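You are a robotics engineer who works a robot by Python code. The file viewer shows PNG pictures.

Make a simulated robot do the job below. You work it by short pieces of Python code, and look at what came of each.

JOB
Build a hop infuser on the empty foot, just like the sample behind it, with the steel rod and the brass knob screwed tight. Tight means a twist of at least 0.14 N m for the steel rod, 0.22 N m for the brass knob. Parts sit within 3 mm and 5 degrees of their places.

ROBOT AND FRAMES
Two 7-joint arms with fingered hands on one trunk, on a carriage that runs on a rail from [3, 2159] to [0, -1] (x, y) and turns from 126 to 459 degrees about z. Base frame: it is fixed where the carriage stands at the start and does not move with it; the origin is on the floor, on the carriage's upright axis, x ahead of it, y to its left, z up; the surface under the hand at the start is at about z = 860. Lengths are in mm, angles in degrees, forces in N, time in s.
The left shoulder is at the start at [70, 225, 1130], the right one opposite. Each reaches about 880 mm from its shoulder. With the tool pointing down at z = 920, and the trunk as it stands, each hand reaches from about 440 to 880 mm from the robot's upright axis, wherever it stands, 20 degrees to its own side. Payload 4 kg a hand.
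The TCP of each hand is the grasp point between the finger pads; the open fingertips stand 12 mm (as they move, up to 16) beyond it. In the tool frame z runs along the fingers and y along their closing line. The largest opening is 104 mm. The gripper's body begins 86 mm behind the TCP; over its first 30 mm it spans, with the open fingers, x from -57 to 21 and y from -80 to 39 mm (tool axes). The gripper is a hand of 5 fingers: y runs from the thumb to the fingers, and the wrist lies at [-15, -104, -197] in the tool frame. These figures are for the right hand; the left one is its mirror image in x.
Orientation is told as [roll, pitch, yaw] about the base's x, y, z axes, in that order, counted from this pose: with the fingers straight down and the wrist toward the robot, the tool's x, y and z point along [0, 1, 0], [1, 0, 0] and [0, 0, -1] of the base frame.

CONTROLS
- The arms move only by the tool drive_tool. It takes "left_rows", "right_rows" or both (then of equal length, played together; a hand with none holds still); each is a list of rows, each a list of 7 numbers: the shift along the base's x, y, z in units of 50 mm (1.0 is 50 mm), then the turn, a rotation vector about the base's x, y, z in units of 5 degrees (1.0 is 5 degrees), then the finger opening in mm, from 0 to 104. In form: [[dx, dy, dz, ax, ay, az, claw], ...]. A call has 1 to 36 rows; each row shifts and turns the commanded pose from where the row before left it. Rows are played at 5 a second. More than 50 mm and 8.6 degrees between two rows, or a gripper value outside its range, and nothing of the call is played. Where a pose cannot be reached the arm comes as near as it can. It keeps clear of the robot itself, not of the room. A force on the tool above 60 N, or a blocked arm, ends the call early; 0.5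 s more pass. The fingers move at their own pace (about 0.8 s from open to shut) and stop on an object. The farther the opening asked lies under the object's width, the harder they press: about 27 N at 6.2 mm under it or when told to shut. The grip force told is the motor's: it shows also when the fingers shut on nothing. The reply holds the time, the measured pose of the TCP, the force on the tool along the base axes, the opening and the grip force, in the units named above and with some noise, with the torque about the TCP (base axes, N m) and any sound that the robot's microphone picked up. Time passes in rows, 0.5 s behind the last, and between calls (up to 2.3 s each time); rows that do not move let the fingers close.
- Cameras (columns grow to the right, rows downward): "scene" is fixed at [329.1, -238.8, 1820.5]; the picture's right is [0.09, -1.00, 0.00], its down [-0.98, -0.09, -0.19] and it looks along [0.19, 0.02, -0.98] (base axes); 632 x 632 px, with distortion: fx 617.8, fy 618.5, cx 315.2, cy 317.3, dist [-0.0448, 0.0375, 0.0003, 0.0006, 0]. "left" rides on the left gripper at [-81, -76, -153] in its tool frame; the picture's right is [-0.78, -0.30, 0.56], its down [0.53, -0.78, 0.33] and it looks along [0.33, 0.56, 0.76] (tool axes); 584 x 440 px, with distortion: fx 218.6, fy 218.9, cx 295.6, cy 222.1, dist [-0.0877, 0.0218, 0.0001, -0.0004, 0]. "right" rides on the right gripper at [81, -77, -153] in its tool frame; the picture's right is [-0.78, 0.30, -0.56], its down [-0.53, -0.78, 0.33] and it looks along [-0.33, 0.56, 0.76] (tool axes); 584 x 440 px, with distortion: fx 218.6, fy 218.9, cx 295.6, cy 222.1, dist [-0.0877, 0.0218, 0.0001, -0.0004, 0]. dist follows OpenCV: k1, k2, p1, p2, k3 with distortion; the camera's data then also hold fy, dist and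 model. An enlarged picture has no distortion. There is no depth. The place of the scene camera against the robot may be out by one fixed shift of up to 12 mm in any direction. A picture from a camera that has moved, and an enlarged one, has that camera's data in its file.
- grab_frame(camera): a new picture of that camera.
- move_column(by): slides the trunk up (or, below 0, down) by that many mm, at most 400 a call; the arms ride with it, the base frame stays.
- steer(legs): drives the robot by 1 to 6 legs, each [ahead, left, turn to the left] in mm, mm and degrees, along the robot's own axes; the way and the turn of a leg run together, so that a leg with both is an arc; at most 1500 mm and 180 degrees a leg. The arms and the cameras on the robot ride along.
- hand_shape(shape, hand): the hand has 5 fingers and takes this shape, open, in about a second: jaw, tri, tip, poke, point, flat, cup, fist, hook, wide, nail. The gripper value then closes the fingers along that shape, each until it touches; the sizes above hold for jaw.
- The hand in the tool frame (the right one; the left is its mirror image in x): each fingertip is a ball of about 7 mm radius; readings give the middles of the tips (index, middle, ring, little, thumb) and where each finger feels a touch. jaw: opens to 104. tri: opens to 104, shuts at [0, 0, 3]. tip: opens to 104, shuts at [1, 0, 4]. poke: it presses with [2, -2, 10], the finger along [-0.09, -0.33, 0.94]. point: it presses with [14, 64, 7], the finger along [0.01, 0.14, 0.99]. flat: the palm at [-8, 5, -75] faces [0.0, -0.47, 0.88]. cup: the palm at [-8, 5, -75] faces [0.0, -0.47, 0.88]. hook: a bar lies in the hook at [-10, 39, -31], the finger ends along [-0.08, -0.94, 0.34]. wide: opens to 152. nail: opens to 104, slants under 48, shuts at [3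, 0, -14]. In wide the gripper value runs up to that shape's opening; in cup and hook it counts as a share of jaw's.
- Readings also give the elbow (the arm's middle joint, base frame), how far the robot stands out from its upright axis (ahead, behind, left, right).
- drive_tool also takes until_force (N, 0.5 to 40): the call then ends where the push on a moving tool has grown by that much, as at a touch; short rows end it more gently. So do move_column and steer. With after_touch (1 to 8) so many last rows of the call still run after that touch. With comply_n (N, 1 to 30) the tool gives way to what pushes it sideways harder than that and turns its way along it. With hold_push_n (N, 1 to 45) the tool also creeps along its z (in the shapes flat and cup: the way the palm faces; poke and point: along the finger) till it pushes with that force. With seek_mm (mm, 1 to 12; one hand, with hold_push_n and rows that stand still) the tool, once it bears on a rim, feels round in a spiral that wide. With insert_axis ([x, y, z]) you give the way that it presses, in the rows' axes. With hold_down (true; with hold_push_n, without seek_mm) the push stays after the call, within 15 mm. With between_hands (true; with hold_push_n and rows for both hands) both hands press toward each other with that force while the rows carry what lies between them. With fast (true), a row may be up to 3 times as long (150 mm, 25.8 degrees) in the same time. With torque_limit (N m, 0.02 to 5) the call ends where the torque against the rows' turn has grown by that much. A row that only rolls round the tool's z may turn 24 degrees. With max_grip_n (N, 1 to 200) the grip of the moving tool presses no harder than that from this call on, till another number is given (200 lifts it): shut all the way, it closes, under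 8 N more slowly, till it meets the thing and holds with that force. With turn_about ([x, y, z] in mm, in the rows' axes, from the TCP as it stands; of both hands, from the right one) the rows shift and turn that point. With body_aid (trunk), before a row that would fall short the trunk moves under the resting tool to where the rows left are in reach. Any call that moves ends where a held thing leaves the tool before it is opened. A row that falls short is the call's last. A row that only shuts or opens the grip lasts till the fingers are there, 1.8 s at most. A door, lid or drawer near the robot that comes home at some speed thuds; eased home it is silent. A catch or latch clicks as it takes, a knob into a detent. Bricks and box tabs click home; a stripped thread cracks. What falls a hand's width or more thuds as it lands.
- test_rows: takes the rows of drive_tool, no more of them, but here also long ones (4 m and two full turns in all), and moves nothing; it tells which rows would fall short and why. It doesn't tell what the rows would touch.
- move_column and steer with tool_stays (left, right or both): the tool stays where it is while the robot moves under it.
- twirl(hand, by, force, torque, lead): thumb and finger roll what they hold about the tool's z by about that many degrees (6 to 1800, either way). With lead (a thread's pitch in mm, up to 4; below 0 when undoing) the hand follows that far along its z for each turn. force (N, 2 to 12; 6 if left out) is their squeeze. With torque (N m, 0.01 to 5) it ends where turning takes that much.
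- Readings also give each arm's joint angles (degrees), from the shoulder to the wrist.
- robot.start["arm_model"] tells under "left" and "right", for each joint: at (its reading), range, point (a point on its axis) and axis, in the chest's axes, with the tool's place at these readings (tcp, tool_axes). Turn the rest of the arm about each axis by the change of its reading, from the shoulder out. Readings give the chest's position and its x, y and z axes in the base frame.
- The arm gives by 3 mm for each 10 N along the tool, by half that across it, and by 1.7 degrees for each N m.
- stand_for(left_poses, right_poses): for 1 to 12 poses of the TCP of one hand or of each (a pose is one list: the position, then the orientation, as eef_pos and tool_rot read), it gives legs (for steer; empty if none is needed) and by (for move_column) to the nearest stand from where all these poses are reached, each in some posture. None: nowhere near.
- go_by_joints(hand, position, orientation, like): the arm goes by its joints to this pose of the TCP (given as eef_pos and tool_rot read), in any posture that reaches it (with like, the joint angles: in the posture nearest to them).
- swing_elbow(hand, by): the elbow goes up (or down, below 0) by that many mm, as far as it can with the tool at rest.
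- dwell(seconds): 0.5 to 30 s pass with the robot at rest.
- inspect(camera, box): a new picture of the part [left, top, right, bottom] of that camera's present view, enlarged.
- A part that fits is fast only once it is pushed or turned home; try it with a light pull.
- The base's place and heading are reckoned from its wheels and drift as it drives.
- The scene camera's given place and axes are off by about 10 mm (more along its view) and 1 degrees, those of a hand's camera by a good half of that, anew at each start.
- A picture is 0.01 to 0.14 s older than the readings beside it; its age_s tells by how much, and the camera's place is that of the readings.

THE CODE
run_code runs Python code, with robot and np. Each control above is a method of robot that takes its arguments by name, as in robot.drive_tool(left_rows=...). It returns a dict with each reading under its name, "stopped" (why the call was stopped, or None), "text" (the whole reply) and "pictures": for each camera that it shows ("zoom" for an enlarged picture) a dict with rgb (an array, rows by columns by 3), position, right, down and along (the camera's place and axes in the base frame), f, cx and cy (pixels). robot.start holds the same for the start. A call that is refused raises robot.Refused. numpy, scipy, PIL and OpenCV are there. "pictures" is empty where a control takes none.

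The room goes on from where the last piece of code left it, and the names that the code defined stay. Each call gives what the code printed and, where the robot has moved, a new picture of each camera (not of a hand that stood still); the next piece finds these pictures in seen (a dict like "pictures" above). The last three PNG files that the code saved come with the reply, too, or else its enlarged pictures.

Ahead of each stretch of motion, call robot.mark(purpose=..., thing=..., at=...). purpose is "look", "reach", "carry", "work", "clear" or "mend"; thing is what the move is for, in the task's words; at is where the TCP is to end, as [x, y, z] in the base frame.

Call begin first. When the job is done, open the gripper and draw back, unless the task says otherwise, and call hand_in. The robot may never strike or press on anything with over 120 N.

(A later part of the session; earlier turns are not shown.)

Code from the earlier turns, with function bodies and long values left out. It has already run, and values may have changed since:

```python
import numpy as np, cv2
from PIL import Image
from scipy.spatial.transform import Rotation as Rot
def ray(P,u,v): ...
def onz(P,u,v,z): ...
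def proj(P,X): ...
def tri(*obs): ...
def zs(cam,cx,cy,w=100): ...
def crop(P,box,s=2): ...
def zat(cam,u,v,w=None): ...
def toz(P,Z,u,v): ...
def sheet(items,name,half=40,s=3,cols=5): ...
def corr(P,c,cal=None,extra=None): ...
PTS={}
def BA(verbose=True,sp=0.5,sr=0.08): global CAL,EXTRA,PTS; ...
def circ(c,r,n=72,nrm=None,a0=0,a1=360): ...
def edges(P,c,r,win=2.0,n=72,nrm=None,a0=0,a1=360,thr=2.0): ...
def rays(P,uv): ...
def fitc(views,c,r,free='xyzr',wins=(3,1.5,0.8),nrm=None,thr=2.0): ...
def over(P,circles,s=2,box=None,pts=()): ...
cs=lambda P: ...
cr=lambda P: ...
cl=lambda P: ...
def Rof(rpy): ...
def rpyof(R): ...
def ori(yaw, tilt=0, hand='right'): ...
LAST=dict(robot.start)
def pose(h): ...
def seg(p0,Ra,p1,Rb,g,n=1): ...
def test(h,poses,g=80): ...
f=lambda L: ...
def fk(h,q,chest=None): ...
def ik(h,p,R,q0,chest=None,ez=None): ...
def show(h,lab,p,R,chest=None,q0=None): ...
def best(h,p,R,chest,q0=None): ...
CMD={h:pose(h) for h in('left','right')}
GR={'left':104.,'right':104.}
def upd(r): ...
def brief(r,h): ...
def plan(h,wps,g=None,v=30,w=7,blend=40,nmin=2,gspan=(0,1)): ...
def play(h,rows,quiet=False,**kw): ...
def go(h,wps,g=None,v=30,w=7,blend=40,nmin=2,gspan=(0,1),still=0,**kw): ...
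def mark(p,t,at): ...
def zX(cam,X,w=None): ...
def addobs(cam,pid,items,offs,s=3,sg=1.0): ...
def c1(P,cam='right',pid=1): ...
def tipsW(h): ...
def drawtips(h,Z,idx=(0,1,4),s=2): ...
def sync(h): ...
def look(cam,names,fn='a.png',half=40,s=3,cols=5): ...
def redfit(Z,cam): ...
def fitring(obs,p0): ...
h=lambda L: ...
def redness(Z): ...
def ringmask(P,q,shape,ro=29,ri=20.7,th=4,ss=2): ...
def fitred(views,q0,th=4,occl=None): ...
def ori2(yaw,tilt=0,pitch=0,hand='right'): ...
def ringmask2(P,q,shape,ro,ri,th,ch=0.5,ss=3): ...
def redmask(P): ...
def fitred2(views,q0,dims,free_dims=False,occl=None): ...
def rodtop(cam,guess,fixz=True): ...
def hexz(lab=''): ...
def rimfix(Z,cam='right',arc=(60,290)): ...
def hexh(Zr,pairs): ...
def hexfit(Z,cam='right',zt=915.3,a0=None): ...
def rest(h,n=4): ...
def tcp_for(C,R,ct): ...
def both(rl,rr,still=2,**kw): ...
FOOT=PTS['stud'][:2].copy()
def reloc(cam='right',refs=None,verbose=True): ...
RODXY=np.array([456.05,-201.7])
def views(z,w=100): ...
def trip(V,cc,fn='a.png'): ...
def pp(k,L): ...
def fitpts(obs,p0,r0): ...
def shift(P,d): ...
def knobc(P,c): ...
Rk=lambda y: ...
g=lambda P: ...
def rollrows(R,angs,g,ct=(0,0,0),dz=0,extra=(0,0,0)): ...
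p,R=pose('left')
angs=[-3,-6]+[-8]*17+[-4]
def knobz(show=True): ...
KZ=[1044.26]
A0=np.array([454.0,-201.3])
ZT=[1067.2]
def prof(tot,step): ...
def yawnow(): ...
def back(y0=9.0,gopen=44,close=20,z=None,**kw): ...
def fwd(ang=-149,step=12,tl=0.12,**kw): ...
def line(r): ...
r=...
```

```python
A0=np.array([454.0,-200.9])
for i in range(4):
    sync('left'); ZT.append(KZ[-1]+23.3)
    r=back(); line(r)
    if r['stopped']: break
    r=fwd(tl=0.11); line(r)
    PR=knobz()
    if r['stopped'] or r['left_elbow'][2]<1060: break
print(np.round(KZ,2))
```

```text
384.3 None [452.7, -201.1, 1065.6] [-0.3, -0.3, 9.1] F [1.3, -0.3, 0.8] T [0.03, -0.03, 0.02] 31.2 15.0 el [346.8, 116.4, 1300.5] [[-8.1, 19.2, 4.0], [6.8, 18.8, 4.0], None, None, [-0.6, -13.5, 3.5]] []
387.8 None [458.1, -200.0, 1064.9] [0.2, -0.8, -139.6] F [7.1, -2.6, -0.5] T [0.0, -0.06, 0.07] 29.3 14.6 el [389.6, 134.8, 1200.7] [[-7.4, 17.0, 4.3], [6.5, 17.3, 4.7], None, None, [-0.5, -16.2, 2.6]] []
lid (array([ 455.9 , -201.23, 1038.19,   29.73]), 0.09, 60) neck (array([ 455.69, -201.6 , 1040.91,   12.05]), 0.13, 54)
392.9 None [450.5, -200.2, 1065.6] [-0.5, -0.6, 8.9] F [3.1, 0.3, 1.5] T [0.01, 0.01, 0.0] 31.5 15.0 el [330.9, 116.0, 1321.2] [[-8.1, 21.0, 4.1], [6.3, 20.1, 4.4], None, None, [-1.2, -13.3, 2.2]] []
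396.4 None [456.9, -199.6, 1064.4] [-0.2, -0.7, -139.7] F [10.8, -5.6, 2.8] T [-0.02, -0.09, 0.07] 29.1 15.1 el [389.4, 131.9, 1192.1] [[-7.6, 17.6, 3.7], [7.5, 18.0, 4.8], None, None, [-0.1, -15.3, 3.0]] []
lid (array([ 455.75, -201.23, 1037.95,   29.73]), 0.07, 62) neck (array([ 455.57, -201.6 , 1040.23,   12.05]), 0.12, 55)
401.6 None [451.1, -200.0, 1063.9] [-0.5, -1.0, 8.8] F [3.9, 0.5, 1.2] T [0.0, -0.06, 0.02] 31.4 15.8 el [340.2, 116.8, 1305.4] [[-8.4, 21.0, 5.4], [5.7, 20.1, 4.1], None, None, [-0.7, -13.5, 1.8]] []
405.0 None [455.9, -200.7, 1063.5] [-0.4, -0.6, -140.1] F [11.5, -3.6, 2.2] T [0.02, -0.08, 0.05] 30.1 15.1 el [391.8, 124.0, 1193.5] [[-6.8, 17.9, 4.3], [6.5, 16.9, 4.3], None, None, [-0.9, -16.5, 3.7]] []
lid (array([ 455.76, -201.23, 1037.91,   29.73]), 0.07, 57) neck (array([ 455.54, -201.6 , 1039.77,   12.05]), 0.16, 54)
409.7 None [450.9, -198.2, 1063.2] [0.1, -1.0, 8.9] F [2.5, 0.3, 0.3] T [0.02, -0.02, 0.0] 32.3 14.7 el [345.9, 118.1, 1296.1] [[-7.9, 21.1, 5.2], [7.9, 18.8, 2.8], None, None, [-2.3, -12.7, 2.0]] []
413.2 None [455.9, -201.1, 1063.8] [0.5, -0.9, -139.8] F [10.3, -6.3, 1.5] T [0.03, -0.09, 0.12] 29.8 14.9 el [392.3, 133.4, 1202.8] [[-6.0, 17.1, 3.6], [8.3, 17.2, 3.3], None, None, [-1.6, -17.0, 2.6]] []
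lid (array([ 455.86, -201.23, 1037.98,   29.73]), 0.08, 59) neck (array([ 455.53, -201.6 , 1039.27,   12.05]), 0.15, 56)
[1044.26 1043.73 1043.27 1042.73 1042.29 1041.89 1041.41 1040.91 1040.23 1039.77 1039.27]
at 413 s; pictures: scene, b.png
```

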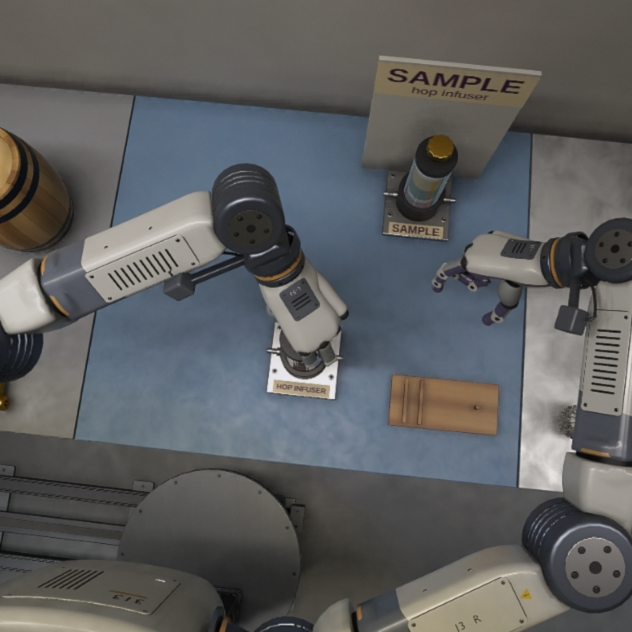

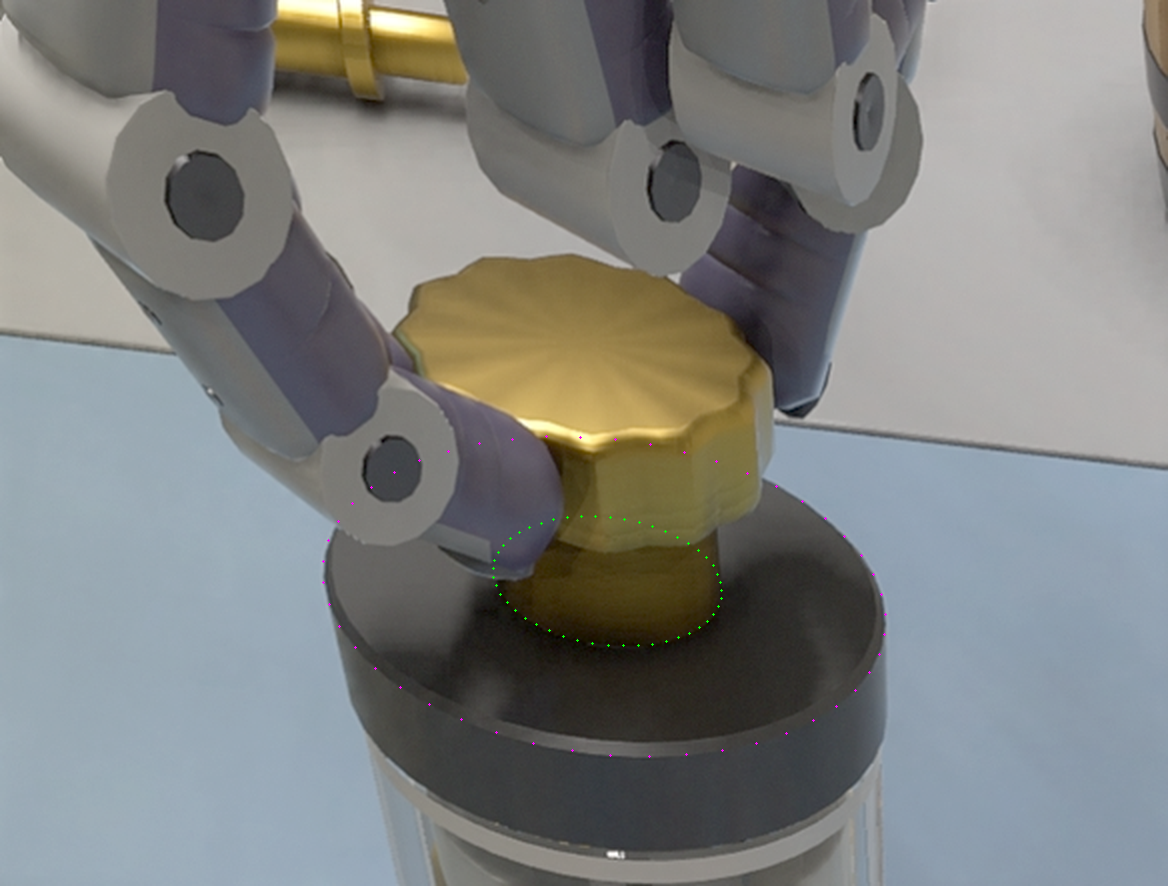

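```python
p,R=pose('left'); F=np.array(LAST['left_contact_force'])
CMD['left']=(p-np.array([0.32*F[0],0.32*F[1],0]),Rof([0.2,-0.9,-140]))
A0=np.array([454.3,-201.0]); ZT.append(KZ[-1]+23.2)
r=back(max_grip_n=18); line(r)
T0=rest('left',2)
```

```text
418.6 None [452.6, -199.1, 1060.6] [-0.3, -1.2, 8.6] F [0.9, 0.1, 0.0] T [-0.02, 0.01, 0.0] 30.5 12.3 el [334.3, 114.8, 1309.5] [[-6.3, 19.0, 4.2], [6.2, 17.2, 4.0], None, None, [-1.4, -16.5, 3.4]] []
[[  -0.01   -0.03   -0.01    0.84   -0.2    -0.03  452.4  -199.1  1060.8    -0.2    -1.3     8.5 ]
 [  -0.01   -0.02    0.      0.75    0.6     0.34  452.5  -199.   1060.9    -0.3    -1.3     8.5 ]]
mean [  -0.01    -0.025   -0.005    0.795    0.2      0.155  452.45  -199.05  1060.85    -0.25    -1.3      8.5  ]
at 420 s; pictures: scene, left
```

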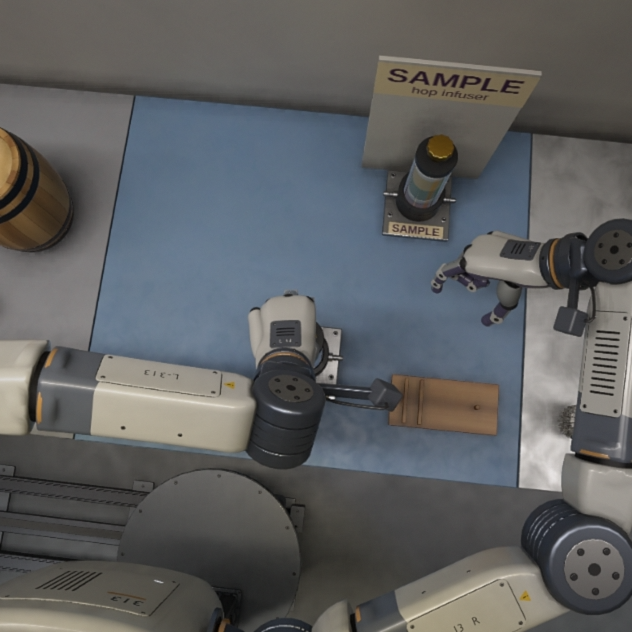

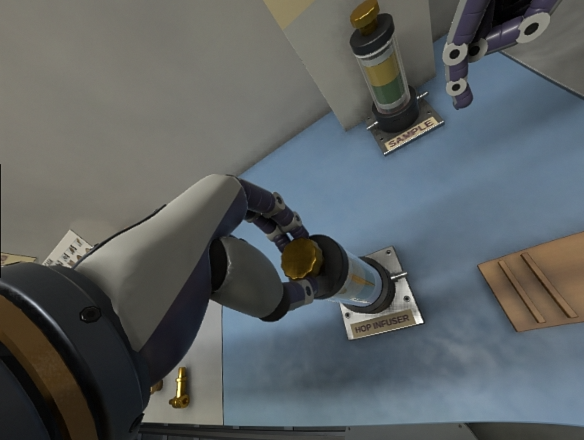

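```python
ZL=zX('left',[*RODXY,1060],130); PL=cl(ZL); p,R=pose('left')
t=fitc([PL],[455.2,-200,p[2]+4],17.2,free='xyz',wins=(2.5,1.5,0.8),thr=1.0); t2=fitc([PL],[455.2,-200,p[2]+4],17.2,free='xy',wins=(2.5,1.5,0.8),thr=1.0)
l=fitc([PL],[455,-200,1038.1],29.73,free='xy',wins=(2,1,0.6),thr=1.0)
print(t,t2,l); print(R.T@(t[0][:3]-p),R.T@(t2[0][:3]-p))
Rp=np.array([[-0.17371311,0.98462626,0.01829953],[0.98479012,0.17361618,0.0067712],[0.00349001,0.01919744,-0.99980962]])
print('free-held before',Rp.T@(np.array([457.53-0.72,-203.01+1.1,1086.25])-[455.5,-201,1083.1]))
over(dict(PL,rgb=np.clip((PL['rgb']/255.)**0.6*255,0,255).astype(np.uint8)),[t2[0],l[0]],s=2).save('a.png')
PR=knobz(); print(LAST['left_fingertips'],LAST['left_finger_force'])
```

```text
(array([ 458.43, -201.48, 1063.01,   17.2 ]), 0.32, 61) (array([ 457.61, -202.77, 1064.9 ,   17.2 ]), 0.34, 64) (array([ 456.83, -202.13, 1038.1 ,   29.73]), 0.07, 51)
[-3.33961541  5.54475179 -1.96725607] [-4.50423874  4.58622153 -3.87342297]
free-held before [-1.11272965  1.19234161 -3.13158971]
lid (array([ 456.09, -201.23, 1037.77,   29.73]), 0.09, 62) neck (array([ 455.89, -201.6 , 1039.06,   12.05]), 0.18, 60)
[[-8.7, 23.0, 4.1], [8.4, 20.9, 3.4], [25.4, -6.0, -65.3], [37.2, -6.3, -70.2], [-0.4, -21.1, 3.0]] 16.4
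at 420 s; pictures: a.png, b.png
```

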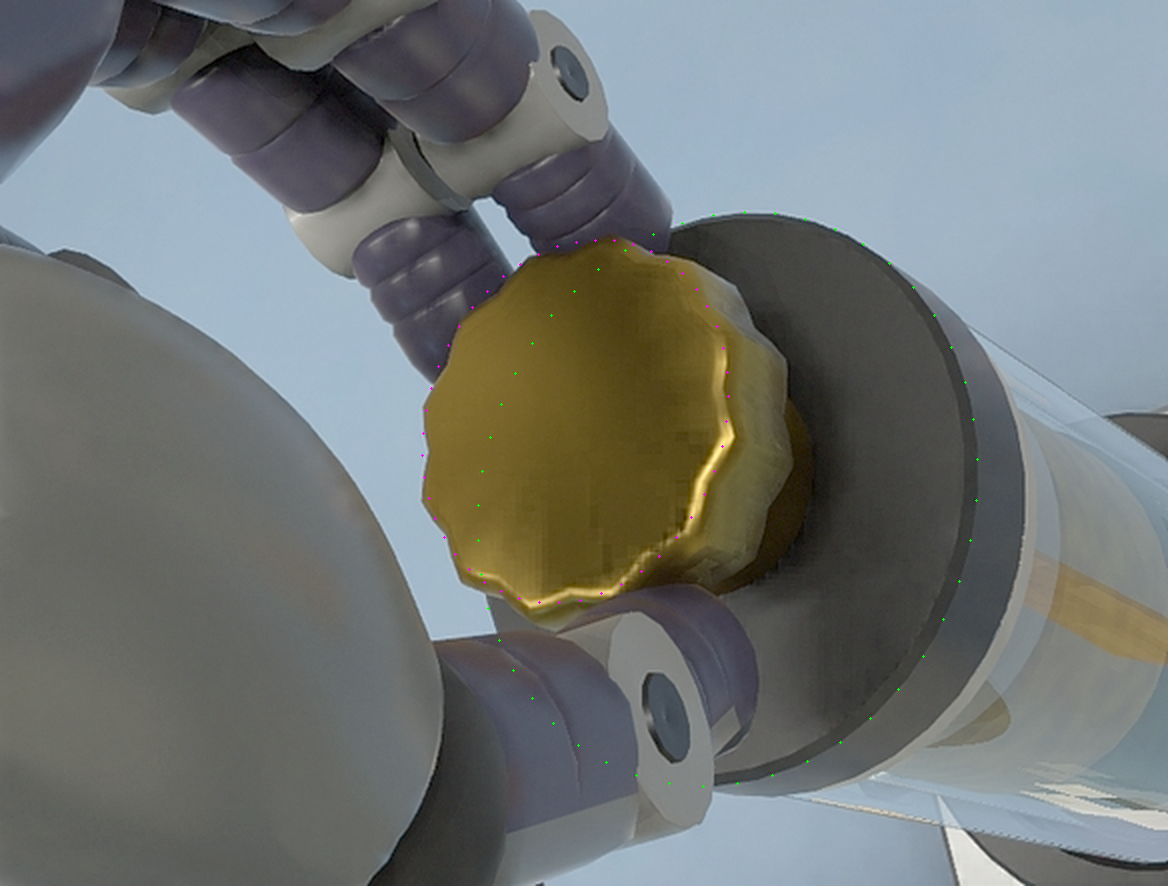

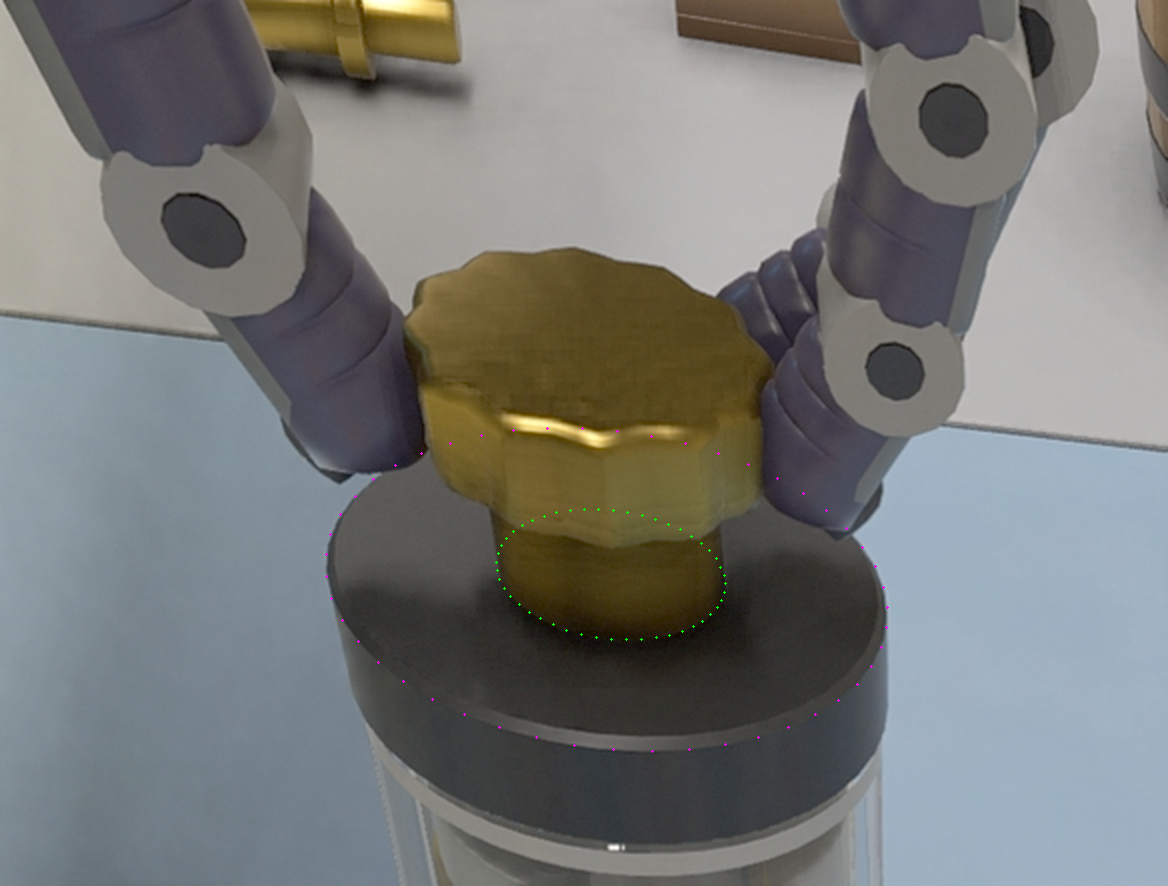

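```python
sync('left'); p,R=CMD['left']
a=prof(-147,6.5); print(len(a))
rows=rollrows(R,a,GR['left'],ct=(-2.5,2.7,0),dz=-0.4)
mark('work','brass knob',p)
r=play('left',f(rows),quiet=True,torque_limit=0.11); line(r)
T=rest('left',3); PR=knobz()
```

```text
25
422.1 stopped in row 6 (left hand): the torque grew by the amount asked; the commanded pose is now the measured one [454.9, -198.6, 1061.0] [-0.1, -1.2, -16.9] F [0.2, 0.8, 0.1] T [0.04, -0.01, 0.08] 27.9 17.9 el [369.4, 168.6, 1278.5] [[-6.8, 19.2, 4.5], [6.5, 17.7, 3.7], None, None, [-0.9, -15.1, 2.0]] []
[[  -0.04   -0.01    0.12    0.53   -0.29    0.19  455.2  -198.4  1060.9    -0.2    -1.2   -16.9 ]
 [  -0.01   -0.03    0.12    0.63   -0.13   -0.2   455.2  -198.4  1060.9    -0.2    -1.2   -16.8 ]
 [  -0.01   -0.01    0.15    0.69   -0.11    0.17  455.2  -198.4  1060.9    -0.2    -1.2   -16.8 ]]
mean [  -0.02    -0.017    0.13     0.617   -0.177    0.053  455.2   -198.4   1060.9     -0.2     -1.2    -16.833]
lid (array([ 456.11, -201.23, 1037.88,   29.73]), 0.09, 61) neck (array([ 455.92, -201.6 , 1039.14,   12.05]), 0.15, 61)
at 424 s; pictures: scene, left, b.png
```

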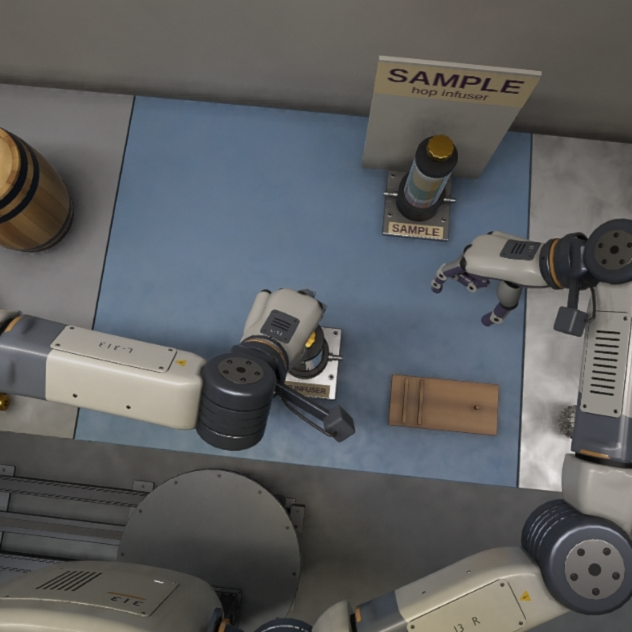

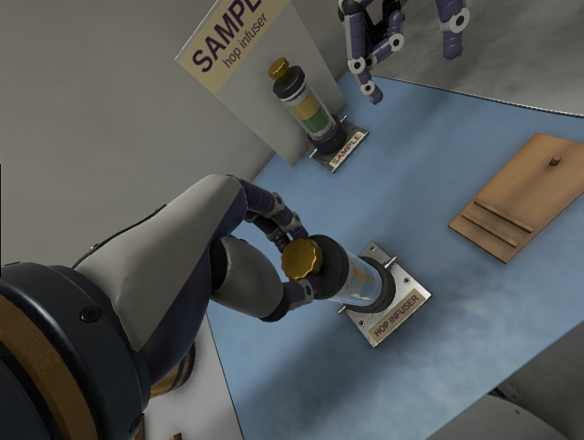

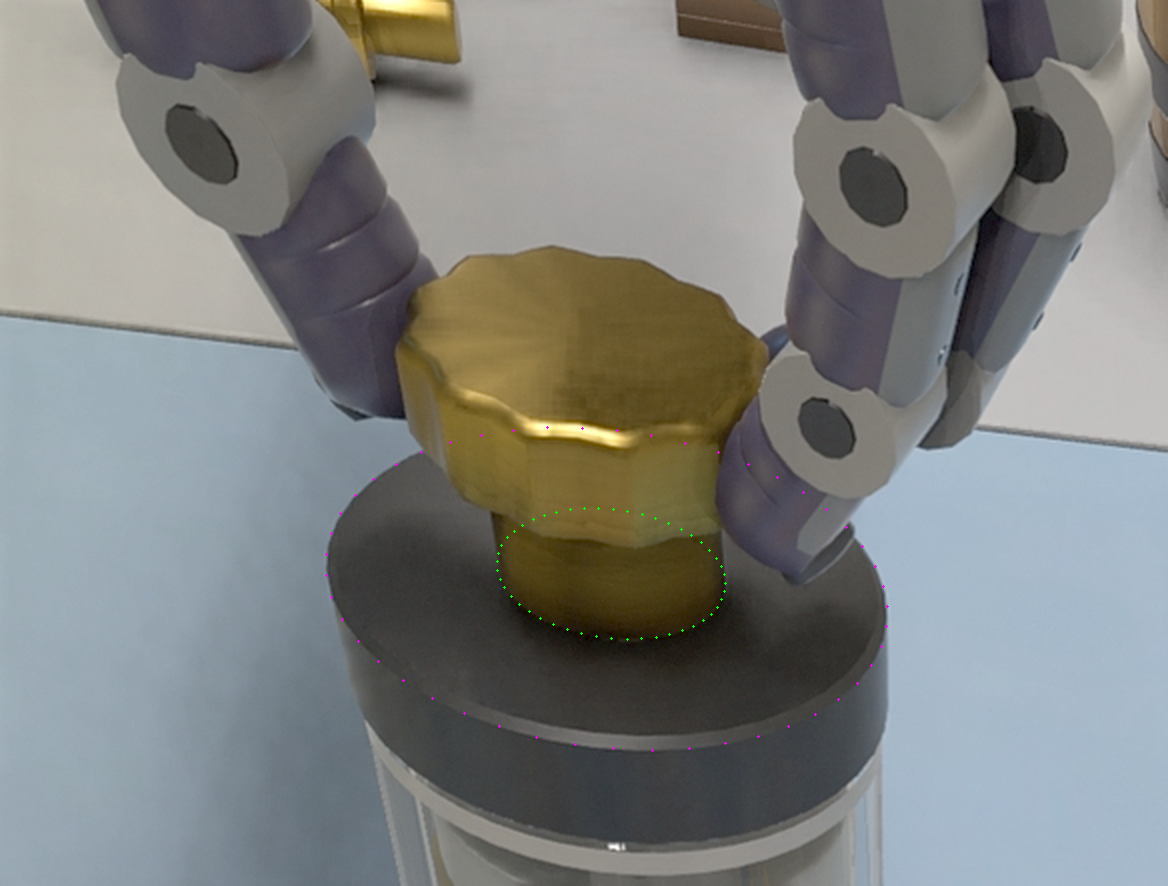

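```python
sync('left'); p,R=CMD['left']
rows=[[0]*6+[10]]*2+rollrows(R,[-1.0]+[-1.8]*33,10,ct=(-2.3,2.5,0),dz=-0.2)
mark('work','brass knob',p)
r=play('left',f(rows),quiet=True,torque_limit=0.15,max_grip_n=200); line(r); print(r['text'][-400:])
T=rest('left',4); PR=knobz()
```

```text
433.4 stopped in row 35 (left hand): the torque grew by the amount asked; the commanded pose is now the measured one [457.1, -198.5, 1061.2] [-0.1, -1.3, -71.9] F [-1.2, -0.2, 0.3] T [-0.03, 0.03, 0.21] 24.5 26.8 el [400.1, 223.1, 1207.7] [[-7.0, 19.0, 4.0], [6.1, 16.1, 3.0], None, None, [0.1, -15.6, 2.5]] []
ow a turn about the tool's z of: [80.0, -90.0]
trunk travel left (down, up): [-623.0, 317.0]
robot x, y, heading: [-5.5, -0.6, -0.0]
stands out: [616.0, 228.0, 2380.0, 599.0]
chest position: [-0.1, -0.7, 1128.8]
chest axes: [[1.0, 0.0, 0.0002], [0.0, 1.0, 0.0001], [-0.0002, -0.0001, 1.0]]
stopped in row 35 (left hand): the torque grew by the amount asked; the commanded pose is now the measured one
[[   0.      0.01    0.24   -0.29    0.23   -0.19  457.2  -198.5  1061.2    -0.1    -1.3   -72.  ]
 [  -0.04    0.02    0.23   -0.77    0.09   -0.28  457.2  -198.5  1061.2    -0.1    -1.3   -72.  ]
 [  -0.02    0.03    0.23   -0.65    0.12   -0.07  457.2  -198.5  1061.2    -0.1    -1.3   -72.  ]
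 [   0.03    0.04    0.24   -0.35   -0.24    0.29  457.2  -198.5  1061.2    -0.1    -1.3   -72.  ]]
mean [  -0.008    0.025    0.235   -0.515    0.05    -0.063  457.2   -198.5   1061.2     -0.1     -1.3    -72.   ]
lid (array([ 456.09, -201.23, 1037.79,   29.73]), 0.1, 58) neck (array([ 455.96, -201.6 , 1039.11,   12.05]), 0.17, 58)
at 435 s; pictures: scene, left, b.png
```

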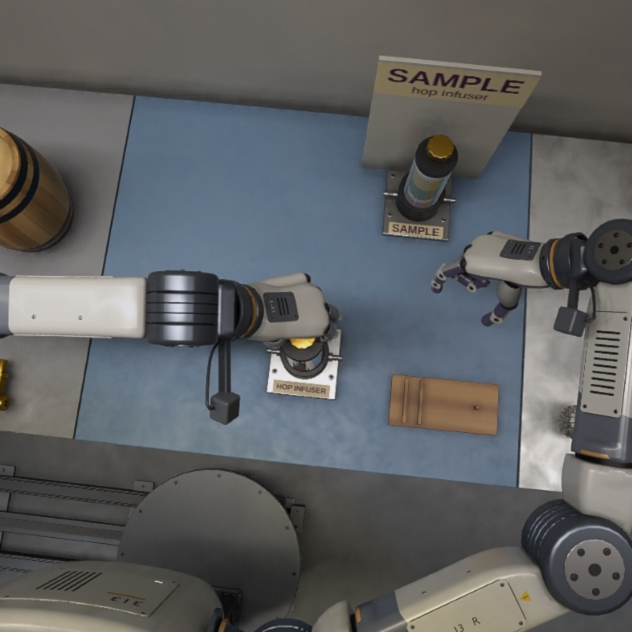

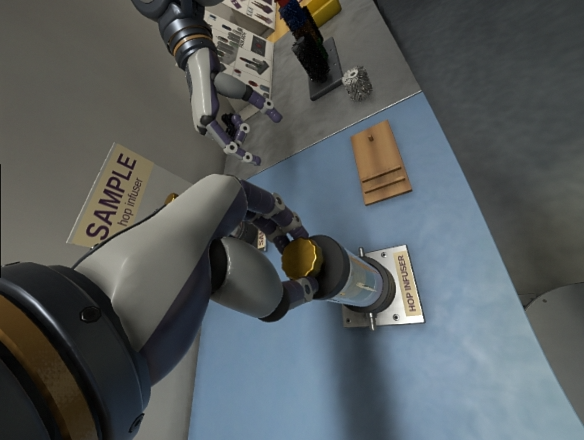

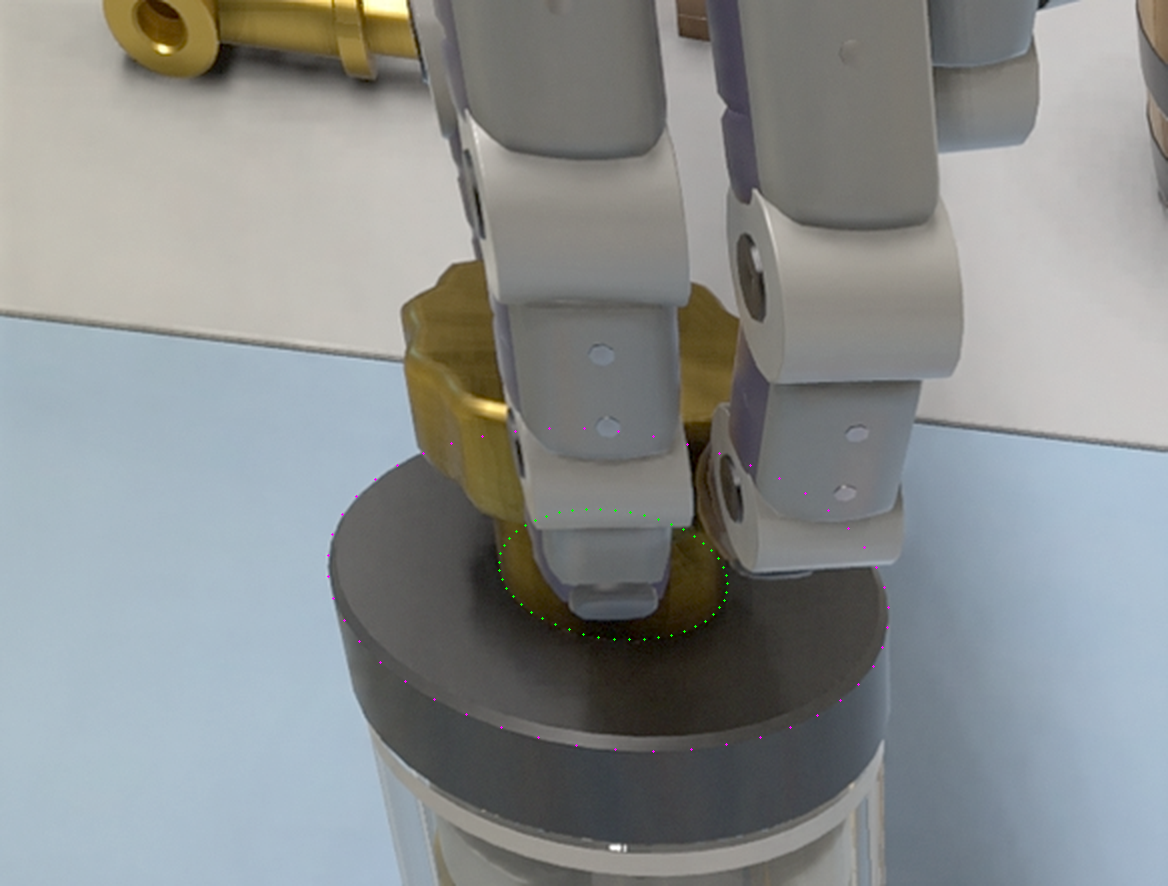

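```python
Za=robot.inspect(camera='left',box=[250,215,360,305])['pictures']['zoom']
sync('left'); p,R=CMD['left']
rows=rollrows(R,[-1.2]+[-2.0]*10+[-1.0],10,ct=(-2.3,2.5,0),dz=-0.07)
mark('work','brass knob',p)
r=play('left',f(rows),quiet=True,torque_limit=0.12); line(r); print(r['text'][-250:])
T=rest('left',4); PR=knobz()
Zb=robot.inspect(camera='left',box=[250,215,360,305])['pictures']['zoom']
Image.fromarray(np.hstack([g(Za)['rgb'],g(Zb)['rgb']])).save('a.png')
```

```text
440.1 None [460.7, -199.9, 1061.9] [0.0, -1.1, -94.0] F [3.8, -0.5, 0.7] T [0.13, 0.0, 0.3] 24.0 26.7 el [405.3, 207.9, 1171.5] [[-7.2, 19.0, 4.4], [5.6, 14.4, 3.2], None, None, [-0.4, -14.8, 2.3]] []
 -110.0]
trunk travel left (down, up): [-623.0, 317.0]
robot x, y, heading: [-5.5, -0.6, -0.0]
stands out: [617.0, 228.0, 2380.0, 599.0]
chest position: [0.5, -0.7, 1128.6]
chest axes: [[1.0, 0.0001, -0.0008], [-0.0001, 1.0, 0.0], [0.0008, 0.0, 1.0]]
[[   0.09   -0.04    0.36    4.32   -0.32    1.    460.7  -199.9  1061.9     0.     -1.1   -94.  ]
 [   0.09    0.02    0.3     4.62   -0.27    0.53  460.7  -199.9  1061.9     0.     -1.1   -94.  ]
 [   0.08    0.01    0.3     4.52   -0.53    0.94  460.6  -199.9  1061.9     0.     -1.1   -94.  ]
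 [   0.06   -0.03    0.31    4.49   -0.67    1.05  460.6  -199.9  1061.9     0.     -1.1   -94.  ]]
mean [   0.08    -0.01     0.318    4.488   -0.448    0.88   460.65  -199.9   1061.9      0.      -1.1    -94.   ]
lid (array([ 456.1 , -201.23, 1037.65,   29.73]), 0.09, 62) neck (array([ 455.61, -201.6 , 1038.8 ,   12.05]), 0.18, 50)
at 442 s; pictures: scene, left, b.png, a.png
```

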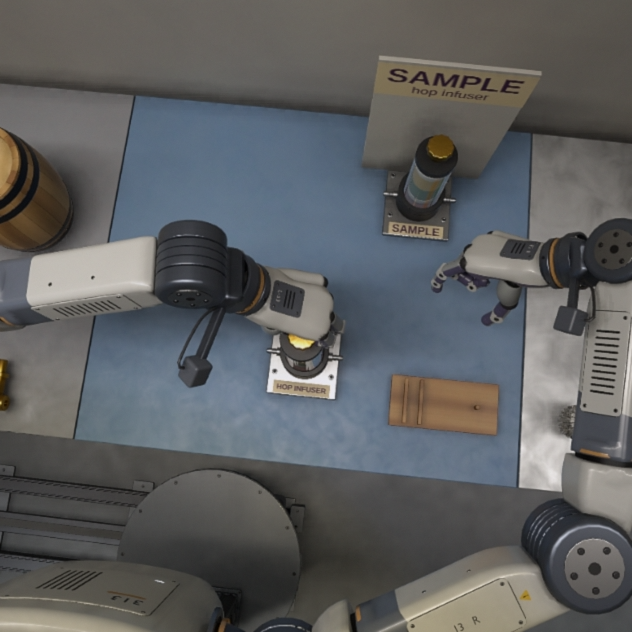

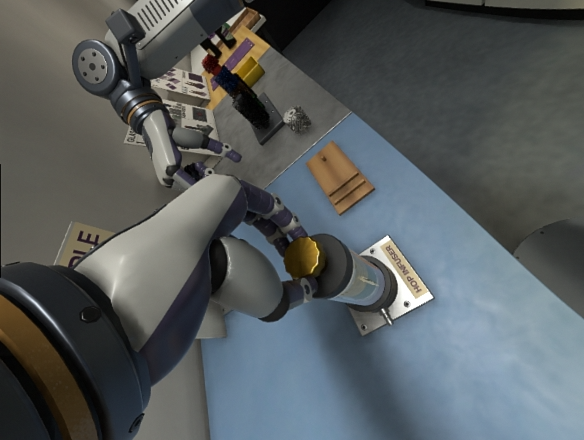

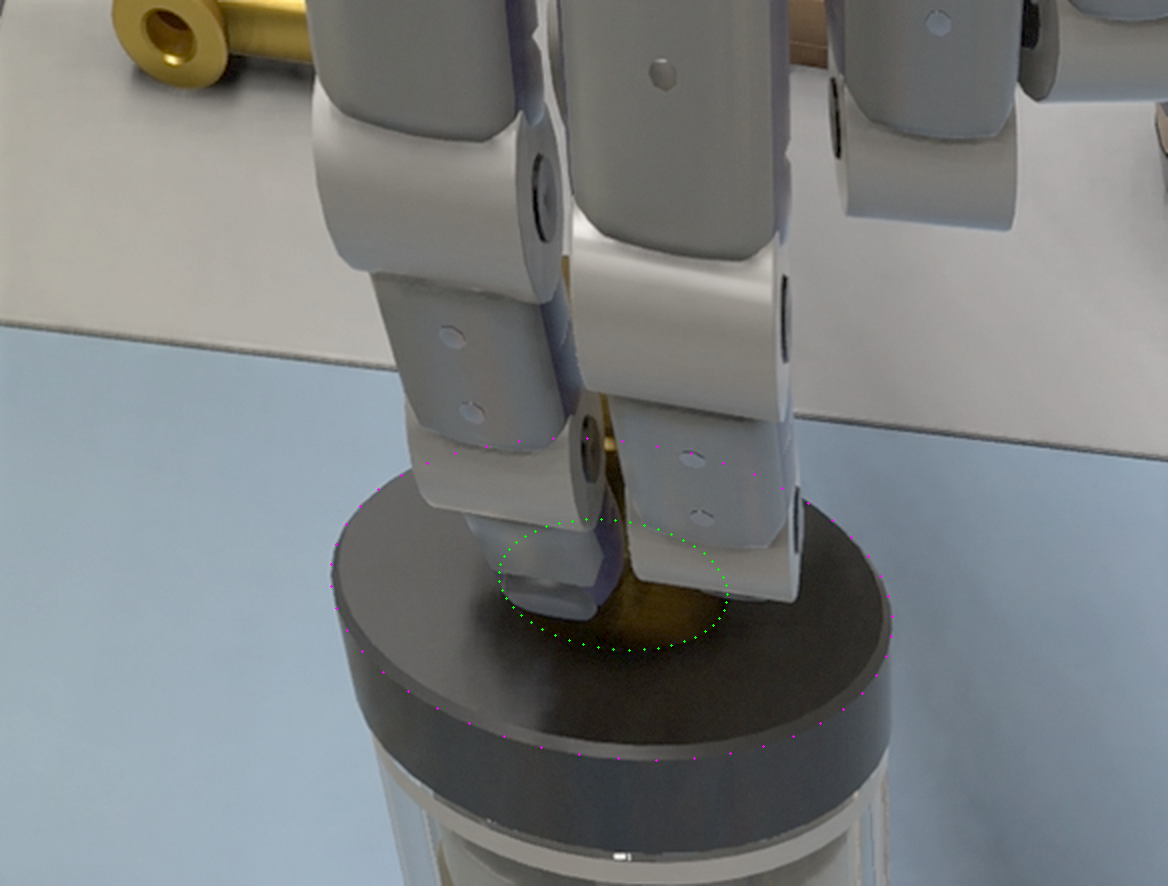

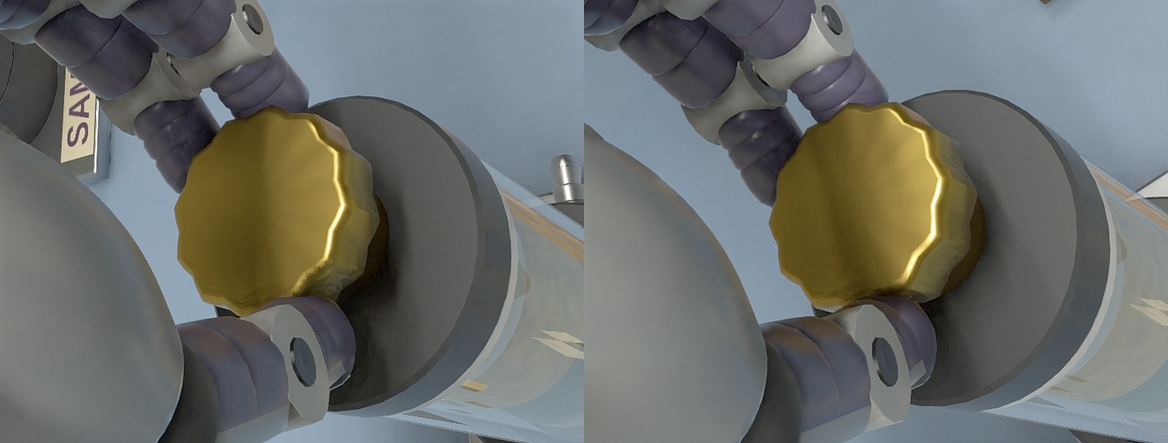

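```python
sync('left'); p,R=CMD['left']
pe=np.array([490,-10,1120.])
wps=[(p+[0,0,45],R),([470,-140,1125],Rk(-75)),(pe,Rk(-45))]
rows=[[0]*6+[54]]
GR['left']=54
rows+=plan('left',wps,g=80,v=26,w=6,blend=25)
t=robot.test_rows(left_rows=f(rows)); print(t['text'][:200])
mark('clear','brass knob',pe)
r=play('left',f(rows))
```

```text
every row is in reach
left fingertips at the last pose, as now bent (base frame): [[499.0, -32.0, 1117.0], [507.0, -16.0, 1117.0], [502.0, 13.0, 1186.0], [510.0, 22.0, 1190.0], [475.0, 6.0, 1117.0]]
t 446.8 stopped: None | eef_pos=[488.1, -8.6, 1118.9] tool_rot=[0.1, -1.0, -45.4] contact_force=[-0.8, -0.2, -0.1] ft_torque=[-0.01, -0.01, -0.01] grip_width=79.8 finger_force=0.0 elbow=[355.6, 381.3, 1231.3]
    left joints allow a turn about the tool's z of: [140.0, -160.0]
    cmd [ 490.  -10. 1120.] [ -0.   -0.9 -45. ]
at 447 s; pictures: scene, left
```

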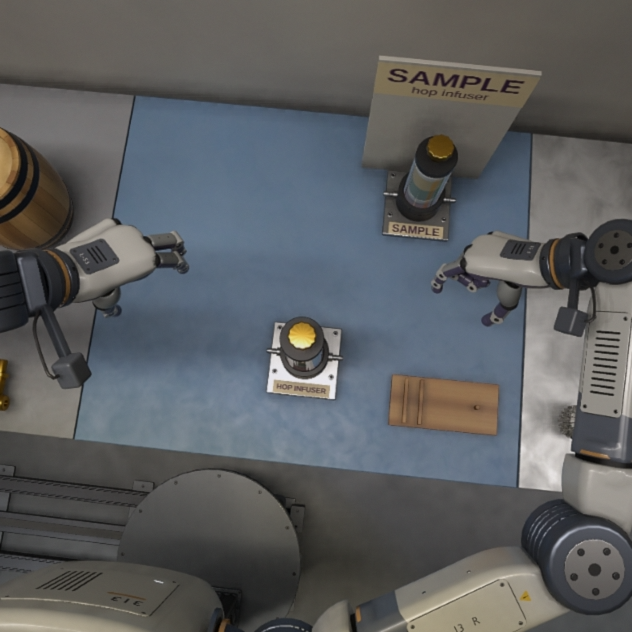

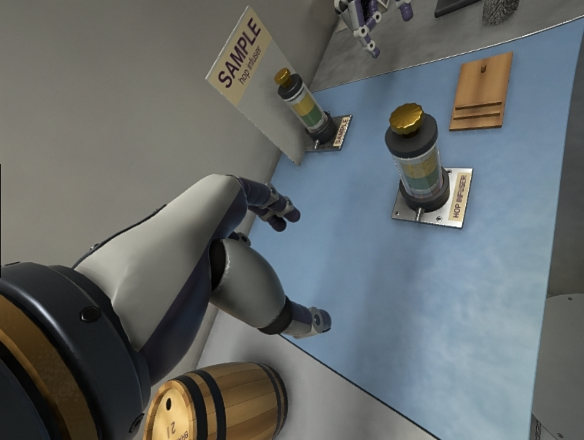

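```python
sm=np.array(PTS['smknob']); print(sm)
ims=[]
for cam,X,w in (('right',[*RODXY,960],190),('right',[sm[0],sm[1],960],190),('left',[*RODXY,960],170),('left',[sm[0],sm[1],960],140)):
    Z=zX(cam,X,w); ims.append(g(Z)['rgb'])
Image.fromarray(np.vstack([np.hstack(ims[:2]),np.hstack(ims[2:])])).save('a.png')
PR=knobz()
PL=cl(zX('left',[*RODXY,1055])); 
print('knob top',fitc([PR],[455.9,-201.6,1065],17.2,free='xz',wins=(1.5,1,0.6),thr=1.0))
Zs=zX('scene',[*FOOT,1040]); Z2=zX('scene',[sm[0],sm[1],1000])
Image.fromarray(np.hstack([Zs['rgb'],Z2['rgb']])).save('c.png')
S0=robot.start['pictures']['scene']['rgb']; S1=robot.grab_frame(camera='scene')['pictures']['scene']['rgb']
Image.fromarray(np.hstack([S0,S1])).save('d.png')
```

```text
[ 736.94153826 -362.43287484 1063.19663108]
lid (array([ 455.97, -201.23, 1037.93,   29.73]), 0.08, 66) neck (array([ 455.84, -201.6 , 1039.17,   12.05]), 0.17, 63)
knob top (array([ 455.86, -201.6 , 1065.2 ,   17.2 ]), 0.26, 48)
at 447 s; pictures: b.png, c.png, d.png
```

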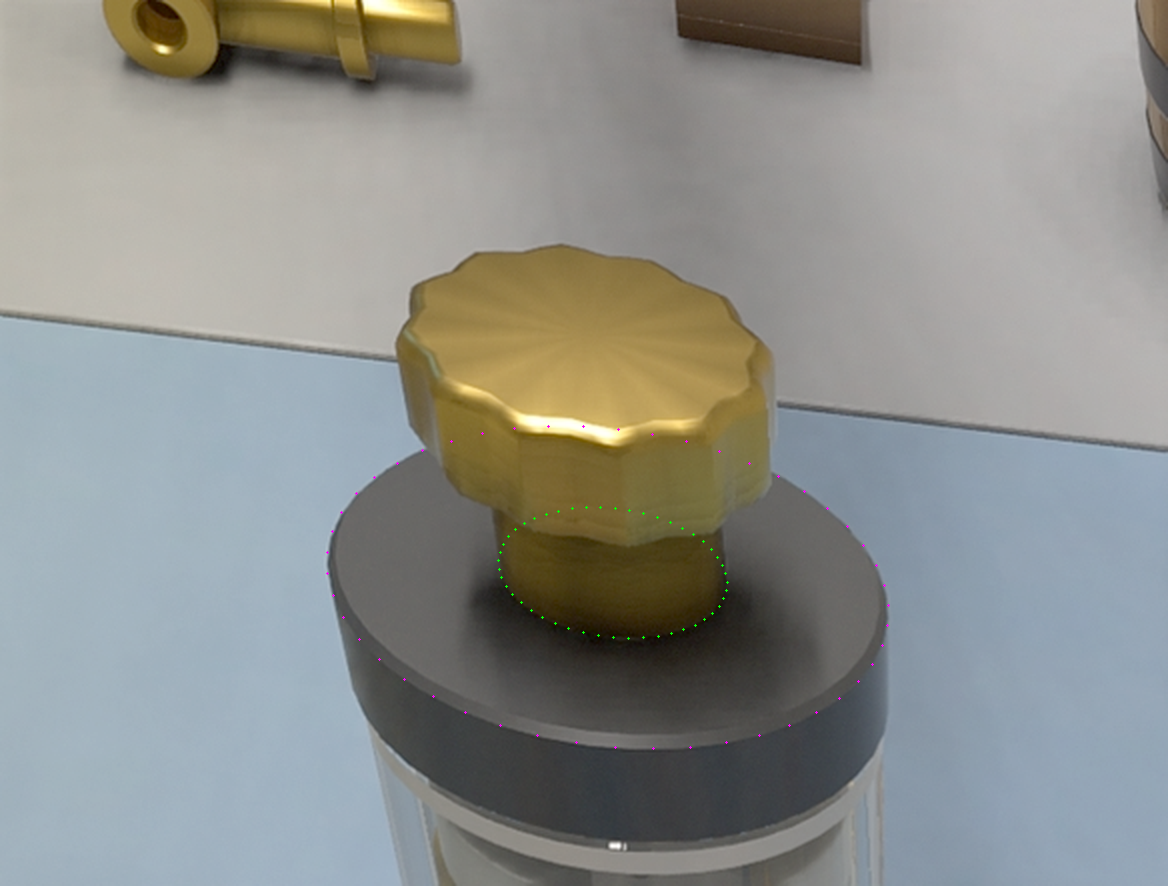

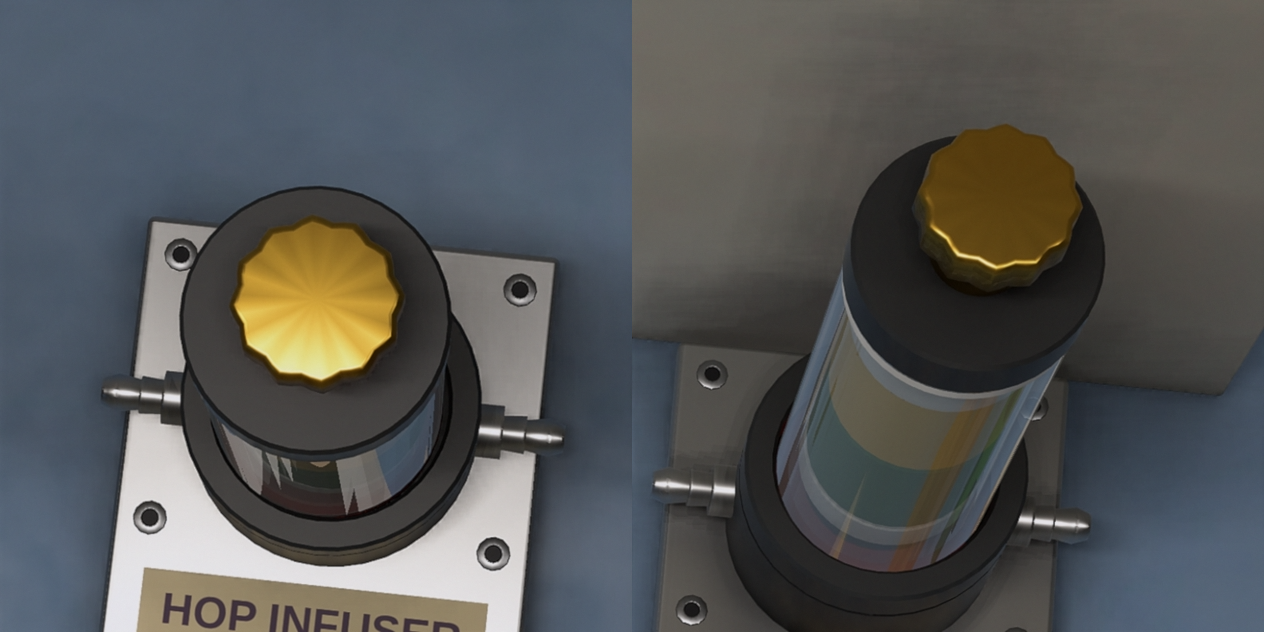

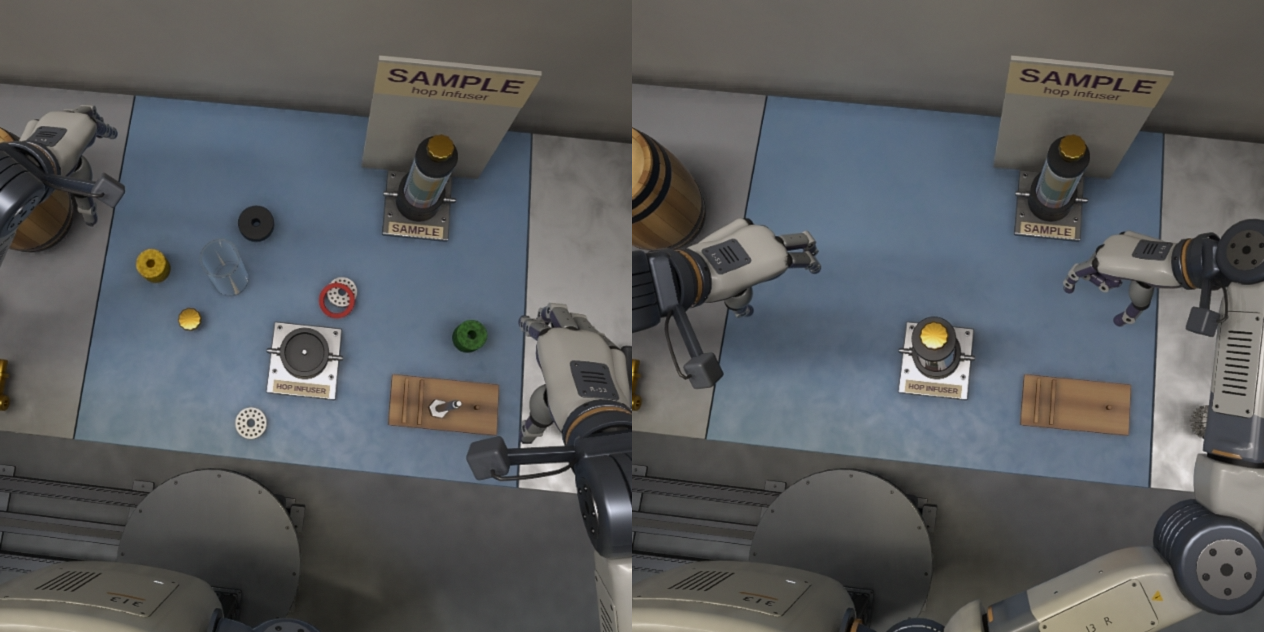

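```python
Image.fromarray(np.vstack([np.hstack(ims[:2]),np.hstack(ims[2:])])).save('a.png')
Z1=zX('left',[*RODXY,960],140); Z2=zX('left',[sm[0],sm[1],965],100)
Image.fromarray(np.hstack([g(Z1)['rgb'],g(Z2)['rgb']])).resize((1752,664),Image.LANCZOS).save('b.png')
```

```text
at 447 s; pictures: a.png, b.png
```

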